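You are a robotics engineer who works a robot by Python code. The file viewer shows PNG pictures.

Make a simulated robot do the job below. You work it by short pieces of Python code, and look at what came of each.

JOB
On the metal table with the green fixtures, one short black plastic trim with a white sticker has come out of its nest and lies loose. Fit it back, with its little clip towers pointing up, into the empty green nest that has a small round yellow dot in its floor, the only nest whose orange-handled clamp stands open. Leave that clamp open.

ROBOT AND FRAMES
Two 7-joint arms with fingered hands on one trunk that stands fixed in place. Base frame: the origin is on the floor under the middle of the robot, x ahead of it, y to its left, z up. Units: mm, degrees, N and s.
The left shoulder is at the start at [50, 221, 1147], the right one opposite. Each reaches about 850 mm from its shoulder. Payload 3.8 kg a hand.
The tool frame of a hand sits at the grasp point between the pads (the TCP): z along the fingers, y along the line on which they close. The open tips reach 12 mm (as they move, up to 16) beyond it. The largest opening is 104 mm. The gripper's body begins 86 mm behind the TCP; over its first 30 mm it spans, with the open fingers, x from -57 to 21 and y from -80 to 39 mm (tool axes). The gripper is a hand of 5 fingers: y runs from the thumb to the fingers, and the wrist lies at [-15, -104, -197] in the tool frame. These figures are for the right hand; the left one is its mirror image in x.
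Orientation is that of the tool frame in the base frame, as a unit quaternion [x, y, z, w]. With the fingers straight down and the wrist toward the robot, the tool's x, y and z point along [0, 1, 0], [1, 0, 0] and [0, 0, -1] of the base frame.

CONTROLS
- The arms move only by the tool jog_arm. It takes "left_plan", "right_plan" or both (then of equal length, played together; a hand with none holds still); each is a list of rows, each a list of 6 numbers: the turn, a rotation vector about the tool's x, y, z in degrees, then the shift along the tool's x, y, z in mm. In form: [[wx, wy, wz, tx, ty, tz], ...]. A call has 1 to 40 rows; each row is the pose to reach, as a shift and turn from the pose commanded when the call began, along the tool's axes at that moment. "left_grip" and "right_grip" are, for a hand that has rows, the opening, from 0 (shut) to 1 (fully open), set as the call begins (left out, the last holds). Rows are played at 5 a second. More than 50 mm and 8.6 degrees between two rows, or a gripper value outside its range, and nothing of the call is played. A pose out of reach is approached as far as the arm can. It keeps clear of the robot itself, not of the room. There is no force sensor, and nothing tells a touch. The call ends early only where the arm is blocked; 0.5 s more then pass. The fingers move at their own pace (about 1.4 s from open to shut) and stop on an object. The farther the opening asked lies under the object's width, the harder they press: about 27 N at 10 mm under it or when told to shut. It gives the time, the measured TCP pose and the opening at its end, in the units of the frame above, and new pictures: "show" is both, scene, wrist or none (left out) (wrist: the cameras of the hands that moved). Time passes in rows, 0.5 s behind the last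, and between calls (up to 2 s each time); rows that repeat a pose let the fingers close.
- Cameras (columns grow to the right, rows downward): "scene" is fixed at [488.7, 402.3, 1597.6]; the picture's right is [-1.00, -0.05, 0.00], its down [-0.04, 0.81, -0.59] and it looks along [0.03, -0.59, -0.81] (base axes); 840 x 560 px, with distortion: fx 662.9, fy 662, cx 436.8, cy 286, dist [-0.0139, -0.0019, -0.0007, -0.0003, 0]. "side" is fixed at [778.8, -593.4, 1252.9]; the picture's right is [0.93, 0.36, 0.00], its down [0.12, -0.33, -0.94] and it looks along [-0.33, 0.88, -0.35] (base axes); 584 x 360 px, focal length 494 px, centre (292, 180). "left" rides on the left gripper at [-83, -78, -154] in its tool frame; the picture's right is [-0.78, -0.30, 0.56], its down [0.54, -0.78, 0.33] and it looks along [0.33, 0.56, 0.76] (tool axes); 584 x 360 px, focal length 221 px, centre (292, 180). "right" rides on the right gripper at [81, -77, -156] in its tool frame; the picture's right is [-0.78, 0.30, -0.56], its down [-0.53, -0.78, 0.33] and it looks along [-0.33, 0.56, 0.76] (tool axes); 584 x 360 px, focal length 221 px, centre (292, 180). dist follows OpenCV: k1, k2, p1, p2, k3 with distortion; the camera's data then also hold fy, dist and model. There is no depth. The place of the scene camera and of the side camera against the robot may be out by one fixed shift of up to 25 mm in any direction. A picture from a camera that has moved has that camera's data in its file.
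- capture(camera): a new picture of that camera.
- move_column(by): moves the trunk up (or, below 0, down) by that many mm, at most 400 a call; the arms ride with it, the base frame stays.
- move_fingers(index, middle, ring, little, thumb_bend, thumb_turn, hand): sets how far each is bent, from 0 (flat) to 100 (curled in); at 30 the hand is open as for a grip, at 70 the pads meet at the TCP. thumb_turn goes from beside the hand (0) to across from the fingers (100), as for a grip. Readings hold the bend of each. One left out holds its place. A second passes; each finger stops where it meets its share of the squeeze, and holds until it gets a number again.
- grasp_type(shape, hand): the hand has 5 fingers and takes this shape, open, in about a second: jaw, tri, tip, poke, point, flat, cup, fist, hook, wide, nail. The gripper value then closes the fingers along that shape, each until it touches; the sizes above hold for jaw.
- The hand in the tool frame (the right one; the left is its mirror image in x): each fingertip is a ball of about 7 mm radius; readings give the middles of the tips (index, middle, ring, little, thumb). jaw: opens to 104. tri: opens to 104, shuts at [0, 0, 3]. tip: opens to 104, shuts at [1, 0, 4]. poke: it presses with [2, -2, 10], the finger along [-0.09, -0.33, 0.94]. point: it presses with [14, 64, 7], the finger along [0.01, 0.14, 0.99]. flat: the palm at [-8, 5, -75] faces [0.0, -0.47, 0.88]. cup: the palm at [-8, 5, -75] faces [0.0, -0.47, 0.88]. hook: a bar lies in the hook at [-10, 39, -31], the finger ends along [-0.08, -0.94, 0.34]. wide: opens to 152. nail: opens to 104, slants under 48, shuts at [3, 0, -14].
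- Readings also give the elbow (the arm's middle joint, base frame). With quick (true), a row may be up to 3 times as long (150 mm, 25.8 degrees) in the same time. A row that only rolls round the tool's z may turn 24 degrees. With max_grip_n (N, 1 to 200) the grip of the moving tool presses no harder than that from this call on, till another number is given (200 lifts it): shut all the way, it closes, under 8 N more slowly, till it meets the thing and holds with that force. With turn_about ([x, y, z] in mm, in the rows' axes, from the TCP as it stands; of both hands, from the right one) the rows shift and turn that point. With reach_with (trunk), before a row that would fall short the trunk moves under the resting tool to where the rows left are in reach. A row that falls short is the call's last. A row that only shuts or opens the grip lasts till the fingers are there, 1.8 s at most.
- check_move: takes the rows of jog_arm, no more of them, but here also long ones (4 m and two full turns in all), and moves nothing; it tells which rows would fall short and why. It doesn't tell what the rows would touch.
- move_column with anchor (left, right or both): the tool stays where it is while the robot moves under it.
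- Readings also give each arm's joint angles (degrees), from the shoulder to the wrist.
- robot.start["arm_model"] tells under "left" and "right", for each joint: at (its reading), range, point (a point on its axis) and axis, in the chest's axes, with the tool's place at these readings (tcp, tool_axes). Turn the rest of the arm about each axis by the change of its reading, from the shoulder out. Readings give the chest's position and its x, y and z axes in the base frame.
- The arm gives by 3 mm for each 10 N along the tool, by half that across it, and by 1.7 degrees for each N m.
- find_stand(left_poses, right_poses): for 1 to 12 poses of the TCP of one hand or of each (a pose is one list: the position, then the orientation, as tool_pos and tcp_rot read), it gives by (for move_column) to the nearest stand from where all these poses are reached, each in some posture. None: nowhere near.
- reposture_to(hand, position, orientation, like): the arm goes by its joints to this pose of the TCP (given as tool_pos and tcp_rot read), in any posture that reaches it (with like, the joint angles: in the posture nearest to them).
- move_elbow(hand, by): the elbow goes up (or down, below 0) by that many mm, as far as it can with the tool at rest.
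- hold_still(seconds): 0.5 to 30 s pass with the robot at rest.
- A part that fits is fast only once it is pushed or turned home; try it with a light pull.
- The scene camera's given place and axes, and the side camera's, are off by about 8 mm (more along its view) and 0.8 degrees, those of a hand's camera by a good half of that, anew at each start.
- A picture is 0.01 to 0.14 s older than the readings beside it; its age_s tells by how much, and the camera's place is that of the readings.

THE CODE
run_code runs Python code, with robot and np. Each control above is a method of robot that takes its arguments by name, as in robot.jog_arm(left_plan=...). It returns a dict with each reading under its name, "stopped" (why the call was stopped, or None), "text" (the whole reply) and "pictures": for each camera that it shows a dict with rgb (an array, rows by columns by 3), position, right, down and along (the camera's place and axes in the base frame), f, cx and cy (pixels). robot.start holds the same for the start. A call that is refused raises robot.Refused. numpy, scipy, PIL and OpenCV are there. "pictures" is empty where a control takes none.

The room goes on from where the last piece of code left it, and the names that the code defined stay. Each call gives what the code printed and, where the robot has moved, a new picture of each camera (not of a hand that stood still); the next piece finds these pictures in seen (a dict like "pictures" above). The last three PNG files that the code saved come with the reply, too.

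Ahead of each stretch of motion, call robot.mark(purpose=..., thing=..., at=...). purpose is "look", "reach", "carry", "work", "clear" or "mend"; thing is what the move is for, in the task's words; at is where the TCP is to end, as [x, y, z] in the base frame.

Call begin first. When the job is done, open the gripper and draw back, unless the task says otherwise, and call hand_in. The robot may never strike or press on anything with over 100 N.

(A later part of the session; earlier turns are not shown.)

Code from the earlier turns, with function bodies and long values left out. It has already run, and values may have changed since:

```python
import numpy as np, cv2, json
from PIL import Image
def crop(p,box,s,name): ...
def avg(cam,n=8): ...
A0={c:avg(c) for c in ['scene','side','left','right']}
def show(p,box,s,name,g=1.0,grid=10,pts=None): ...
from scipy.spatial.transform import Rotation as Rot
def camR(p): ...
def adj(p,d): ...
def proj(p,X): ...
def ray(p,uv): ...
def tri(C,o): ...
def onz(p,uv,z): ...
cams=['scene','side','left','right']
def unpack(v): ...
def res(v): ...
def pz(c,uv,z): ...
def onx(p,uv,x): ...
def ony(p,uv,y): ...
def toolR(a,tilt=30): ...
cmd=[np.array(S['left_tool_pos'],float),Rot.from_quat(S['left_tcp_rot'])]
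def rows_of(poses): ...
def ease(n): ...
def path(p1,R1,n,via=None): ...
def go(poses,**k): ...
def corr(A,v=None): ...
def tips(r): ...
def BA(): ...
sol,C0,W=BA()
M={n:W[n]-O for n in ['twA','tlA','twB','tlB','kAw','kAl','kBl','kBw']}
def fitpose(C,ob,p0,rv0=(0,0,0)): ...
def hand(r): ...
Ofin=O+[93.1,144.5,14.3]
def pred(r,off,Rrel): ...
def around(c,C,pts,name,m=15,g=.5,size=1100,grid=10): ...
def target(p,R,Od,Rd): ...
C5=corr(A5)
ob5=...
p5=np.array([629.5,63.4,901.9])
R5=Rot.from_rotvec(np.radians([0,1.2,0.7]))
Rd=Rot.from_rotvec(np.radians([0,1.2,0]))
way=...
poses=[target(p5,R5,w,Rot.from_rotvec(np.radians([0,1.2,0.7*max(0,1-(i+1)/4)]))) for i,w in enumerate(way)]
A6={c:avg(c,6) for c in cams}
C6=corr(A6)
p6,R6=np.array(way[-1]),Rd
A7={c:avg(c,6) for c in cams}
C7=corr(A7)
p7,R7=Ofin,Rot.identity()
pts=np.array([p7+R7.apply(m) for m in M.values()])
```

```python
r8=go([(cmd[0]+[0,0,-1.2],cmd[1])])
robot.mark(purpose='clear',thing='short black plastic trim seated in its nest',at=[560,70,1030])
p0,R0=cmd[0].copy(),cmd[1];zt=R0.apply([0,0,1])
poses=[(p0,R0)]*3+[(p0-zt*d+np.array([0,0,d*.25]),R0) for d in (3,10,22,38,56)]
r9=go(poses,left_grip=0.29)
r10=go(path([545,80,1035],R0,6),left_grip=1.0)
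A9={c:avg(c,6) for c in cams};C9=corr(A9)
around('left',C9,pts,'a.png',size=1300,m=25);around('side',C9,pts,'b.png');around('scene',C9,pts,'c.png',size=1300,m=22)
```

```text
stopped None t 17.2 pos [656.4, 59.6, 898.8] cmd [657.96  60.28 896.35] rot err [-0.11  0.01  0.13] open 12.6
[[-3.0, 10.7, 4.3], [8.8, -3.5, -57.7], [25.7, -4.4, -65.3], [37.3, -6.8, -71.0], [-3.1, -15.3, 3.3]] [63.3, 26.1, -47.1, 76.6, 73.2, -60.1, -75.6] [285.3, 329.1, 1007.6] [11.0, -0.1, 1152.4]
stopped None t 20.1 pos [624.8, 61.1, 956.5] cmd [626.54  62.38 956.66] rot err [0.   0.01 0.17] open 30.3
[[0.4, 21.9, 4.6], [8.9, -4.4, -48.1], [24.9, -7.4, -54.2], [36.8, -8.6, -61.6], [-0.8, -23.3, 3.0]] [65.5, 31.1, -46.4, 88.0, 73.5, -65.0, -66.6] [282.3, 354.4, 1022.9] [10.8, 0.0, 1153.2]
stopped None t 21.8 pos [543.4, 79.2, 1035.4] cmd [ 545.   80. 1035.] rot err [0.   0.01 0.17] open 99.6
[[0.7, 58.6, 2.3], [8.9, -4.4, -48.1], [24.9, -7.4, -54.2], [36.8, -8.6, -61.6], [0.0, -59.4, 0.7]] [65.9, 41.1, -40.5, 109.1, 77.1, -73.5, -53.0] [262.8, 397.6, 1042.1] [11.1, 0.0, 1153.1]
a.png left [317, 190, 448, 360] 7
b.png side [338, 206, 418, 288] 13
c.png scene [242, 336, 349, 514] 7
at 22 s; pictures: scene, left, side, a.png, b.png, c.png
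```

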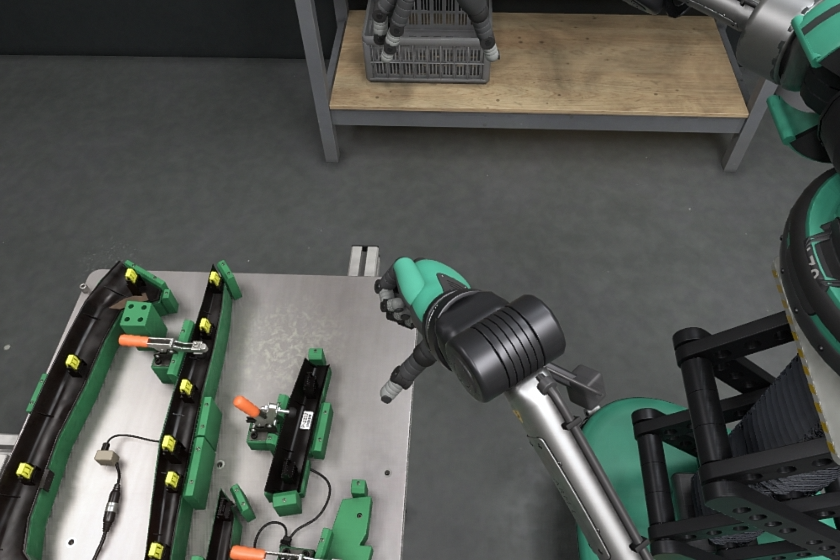

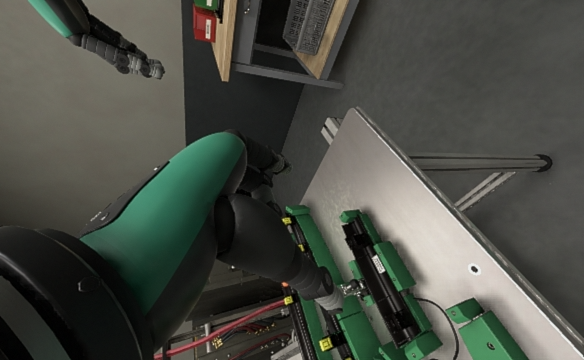

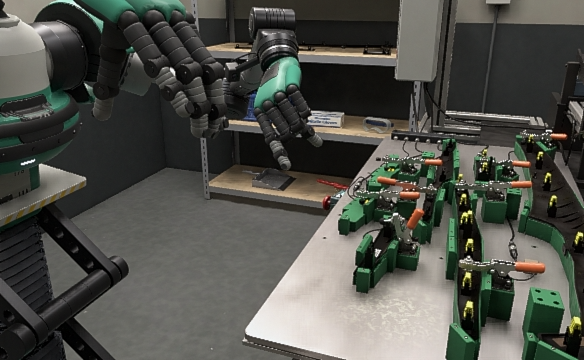

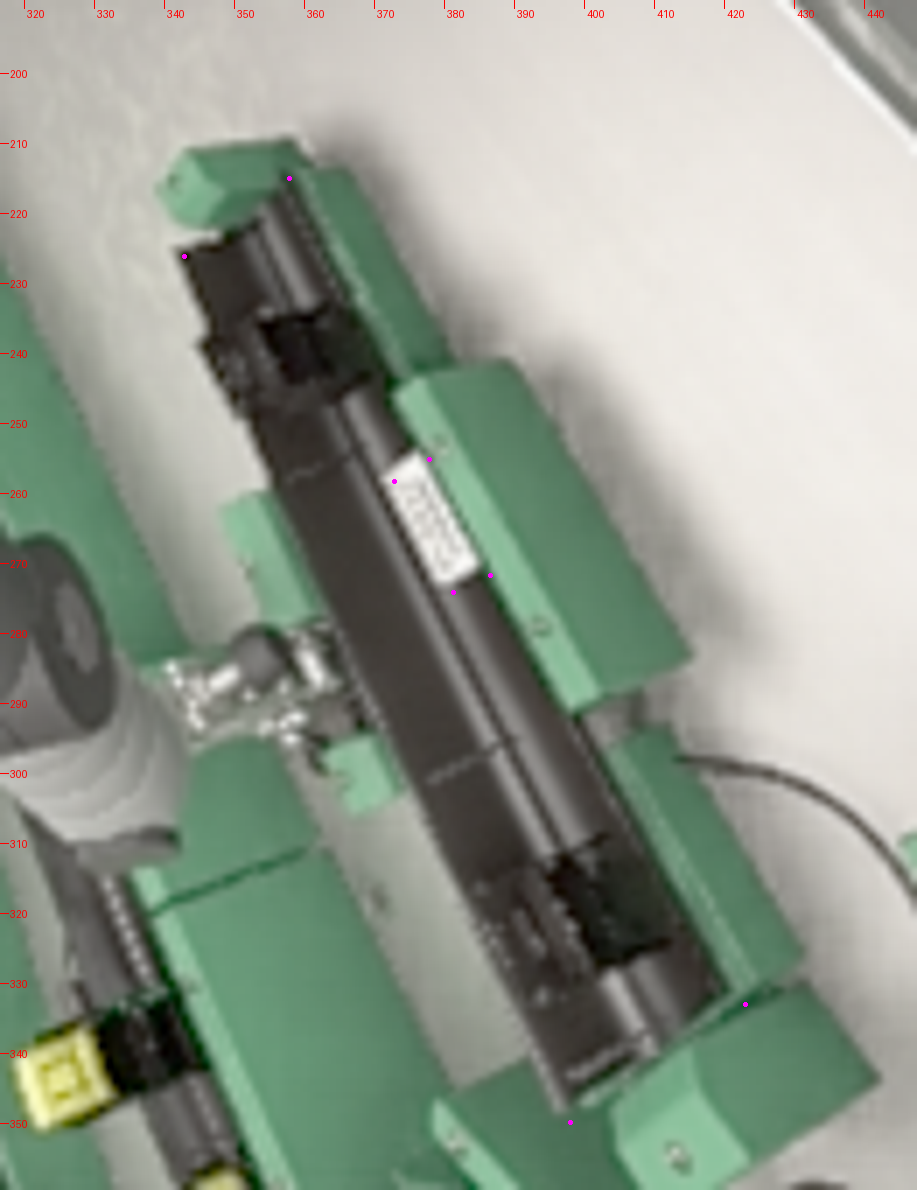

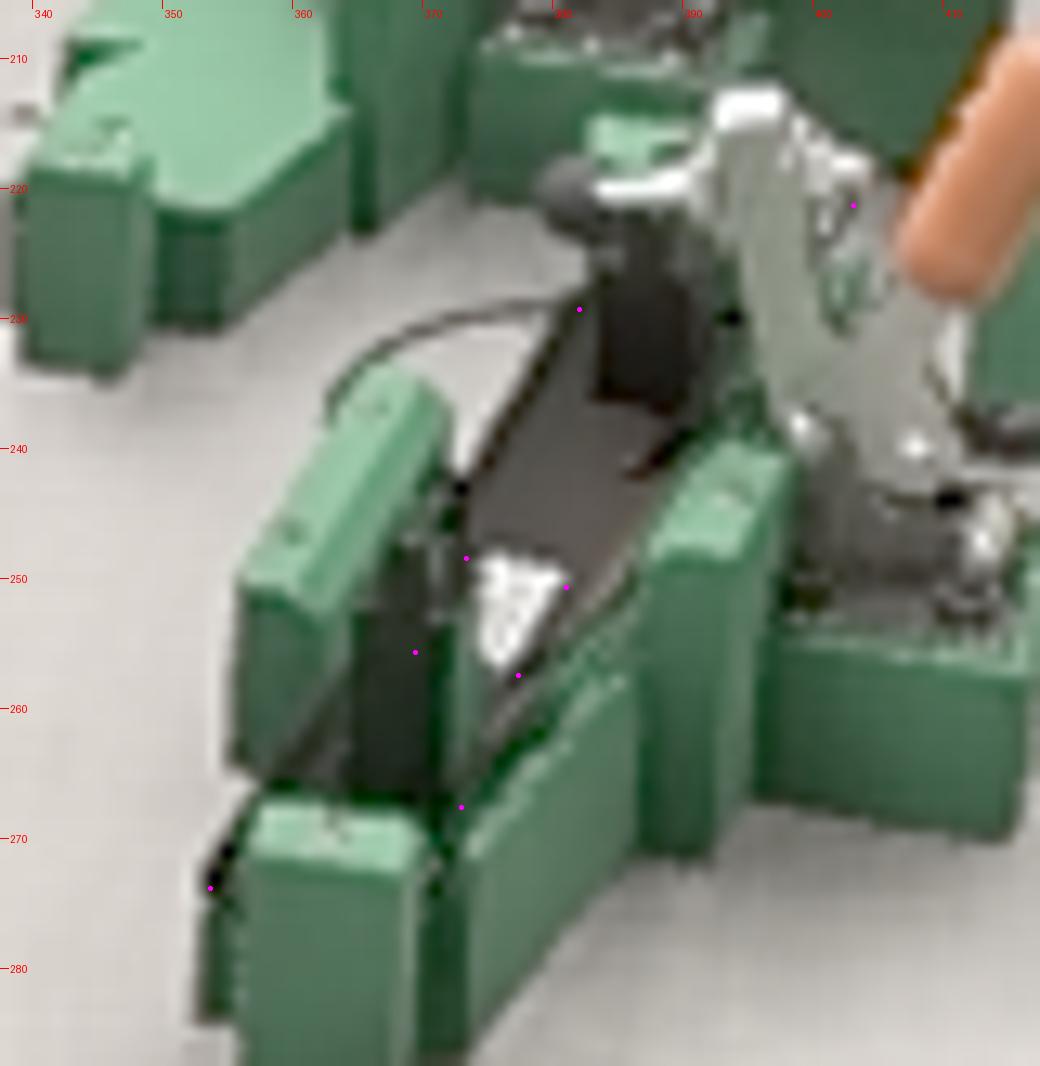

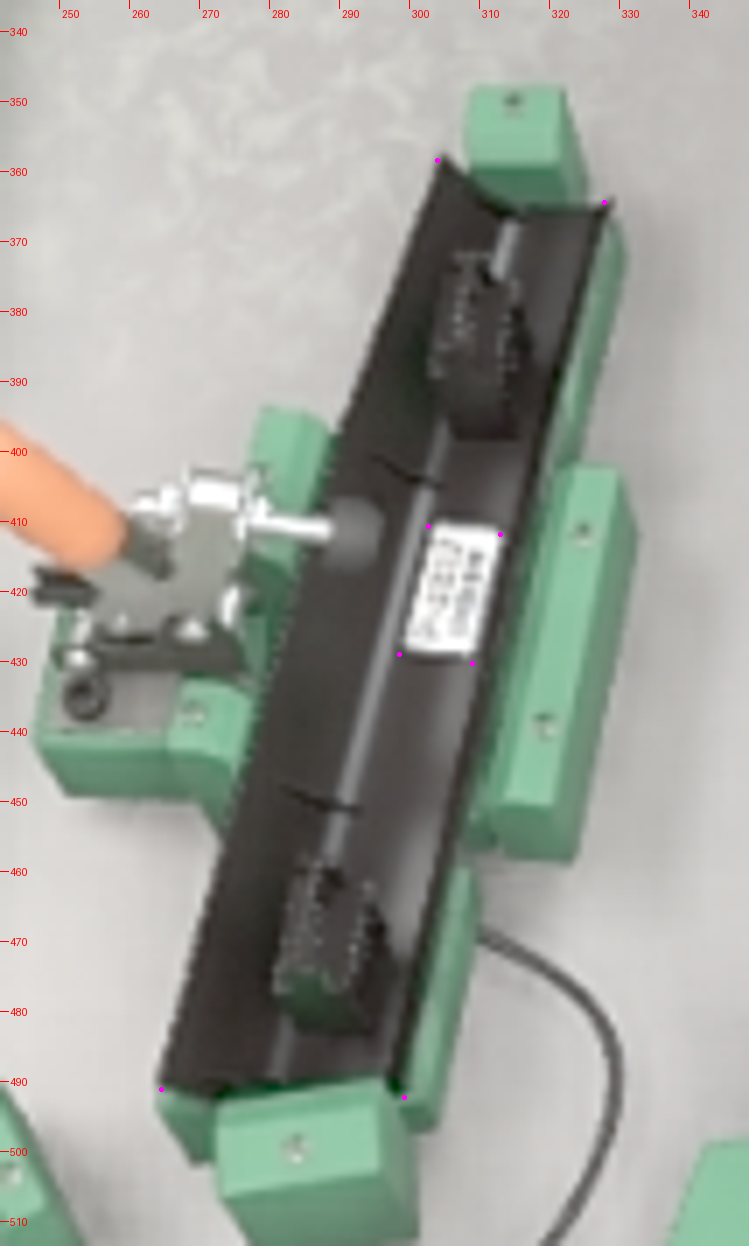

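```python
ob9=dict(scene=dict(twA=(304.7,357.2),tlA=(328.8,363.6),twB=(264,491),kAw=(303.5,409.7),kAl=(313.3,411.2),kBl=(309.5,429.3),kBw=(299,428.2)),
 side=dict(tlA=(353,273.3),kBw=(381.2,249.5),kAw=(376.3,257)))
p9,R9=fitpose(C9,ob9,Ofin);print('from planned seat',p9-Ofin)
d=np.abs(A9['scene']['rgb']/A9['scene']['rgb'][300:560,:230].mean()-A0['scene']['rgb']/A0['scene']['rgb'][300:560,:230].mean()).mean(2)
Image.fromarray(np.clip(d*400,0,255).astype(np.uint8)).crop((0,240,440,560)).resize((1100,800)).save('a.png')
```

```text
pose [657.44  62.85 878.67  -0.17   0.67  -0.48] rms 0.32519885579273516 sd [0.27 0.3  0.47 0.64 1.74 0.27]
[ 0.   0.3 -0.2  0.   0.2 -0.6 -0.2  0.2  0.2 -0.1 -0.2  0.2 -0.  -0.1 -0.1 -0.5 -0.5  0.7  0.6 -0.2]
from planned seat [-0.96 -0.45  1.37]
at 22 s; pictures: a.png
```

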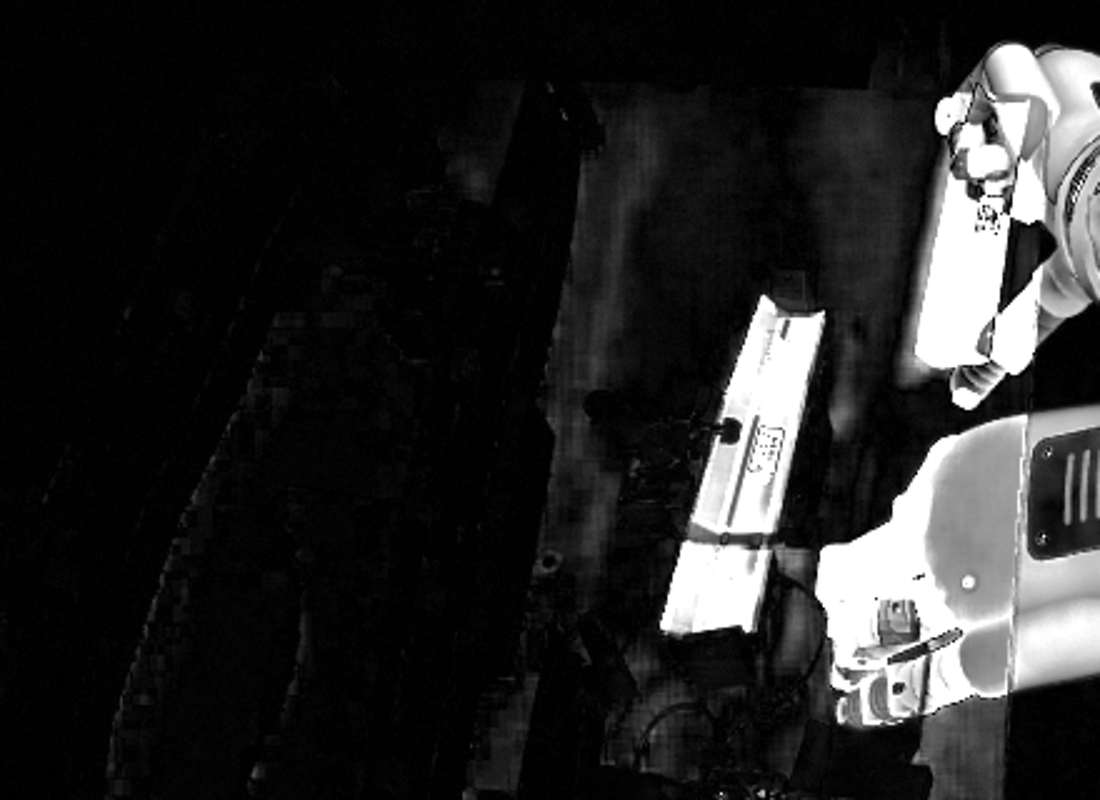

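```python
def cen(p,uv,r=3):
    x,y=int(round(uv[0])),int(round(uv[1]));g=p['rgb'].mean(2)[y-r:y+r+1,x-r:x+r+1];w=np.clip(np.percentile(g,70)-g-15,0,None)
    Y,X=np.mgrid[y-r:y+r+1,x-r:x+r+1];return (float((w*X).sum()/w.sum()),float((w*Y).sum()/w.sum()))
o=dict(scene=cen(A9['scene'],(387,473)),side=cen(A0['side'],(324,237.5)),left=cen(A0['left'],(405.5,191)));print(o)
h=tri(C0,o);print('table hole',h)
o=dict(scene=cen(A0['scene'],(219.5,464.5)),side=cen(A0['side'],(441,257.5)),left=cen(A0['left'],(351,112.3),2));h2=tri(C0,o);print('hole 2',h2)
print('trim floor over table at start',863.2-h[2],' over nest floor now',np.mean([(p9+R9.apply(M[k]))[2] for k in['kAw','kAl','kBl','kBw']])-W['dot'][2])
```

```text
{'scene': (386.8495036468274, 472.4707809980324), 'side': (324.097428297152, 237.507098708254), 'left': (405.61189478642444, 190.8146366859211)}
table hole [560.   153.54 861.59]
hole 2 [754.6  151.72 861.15]
trim floor over table at start 1.6132517982179024  over nest floor now 2.6562906330296983
at 22 s; pictures: none, as the robot has not moved
```

Request:
hand_in()

```text
Handed in.
```

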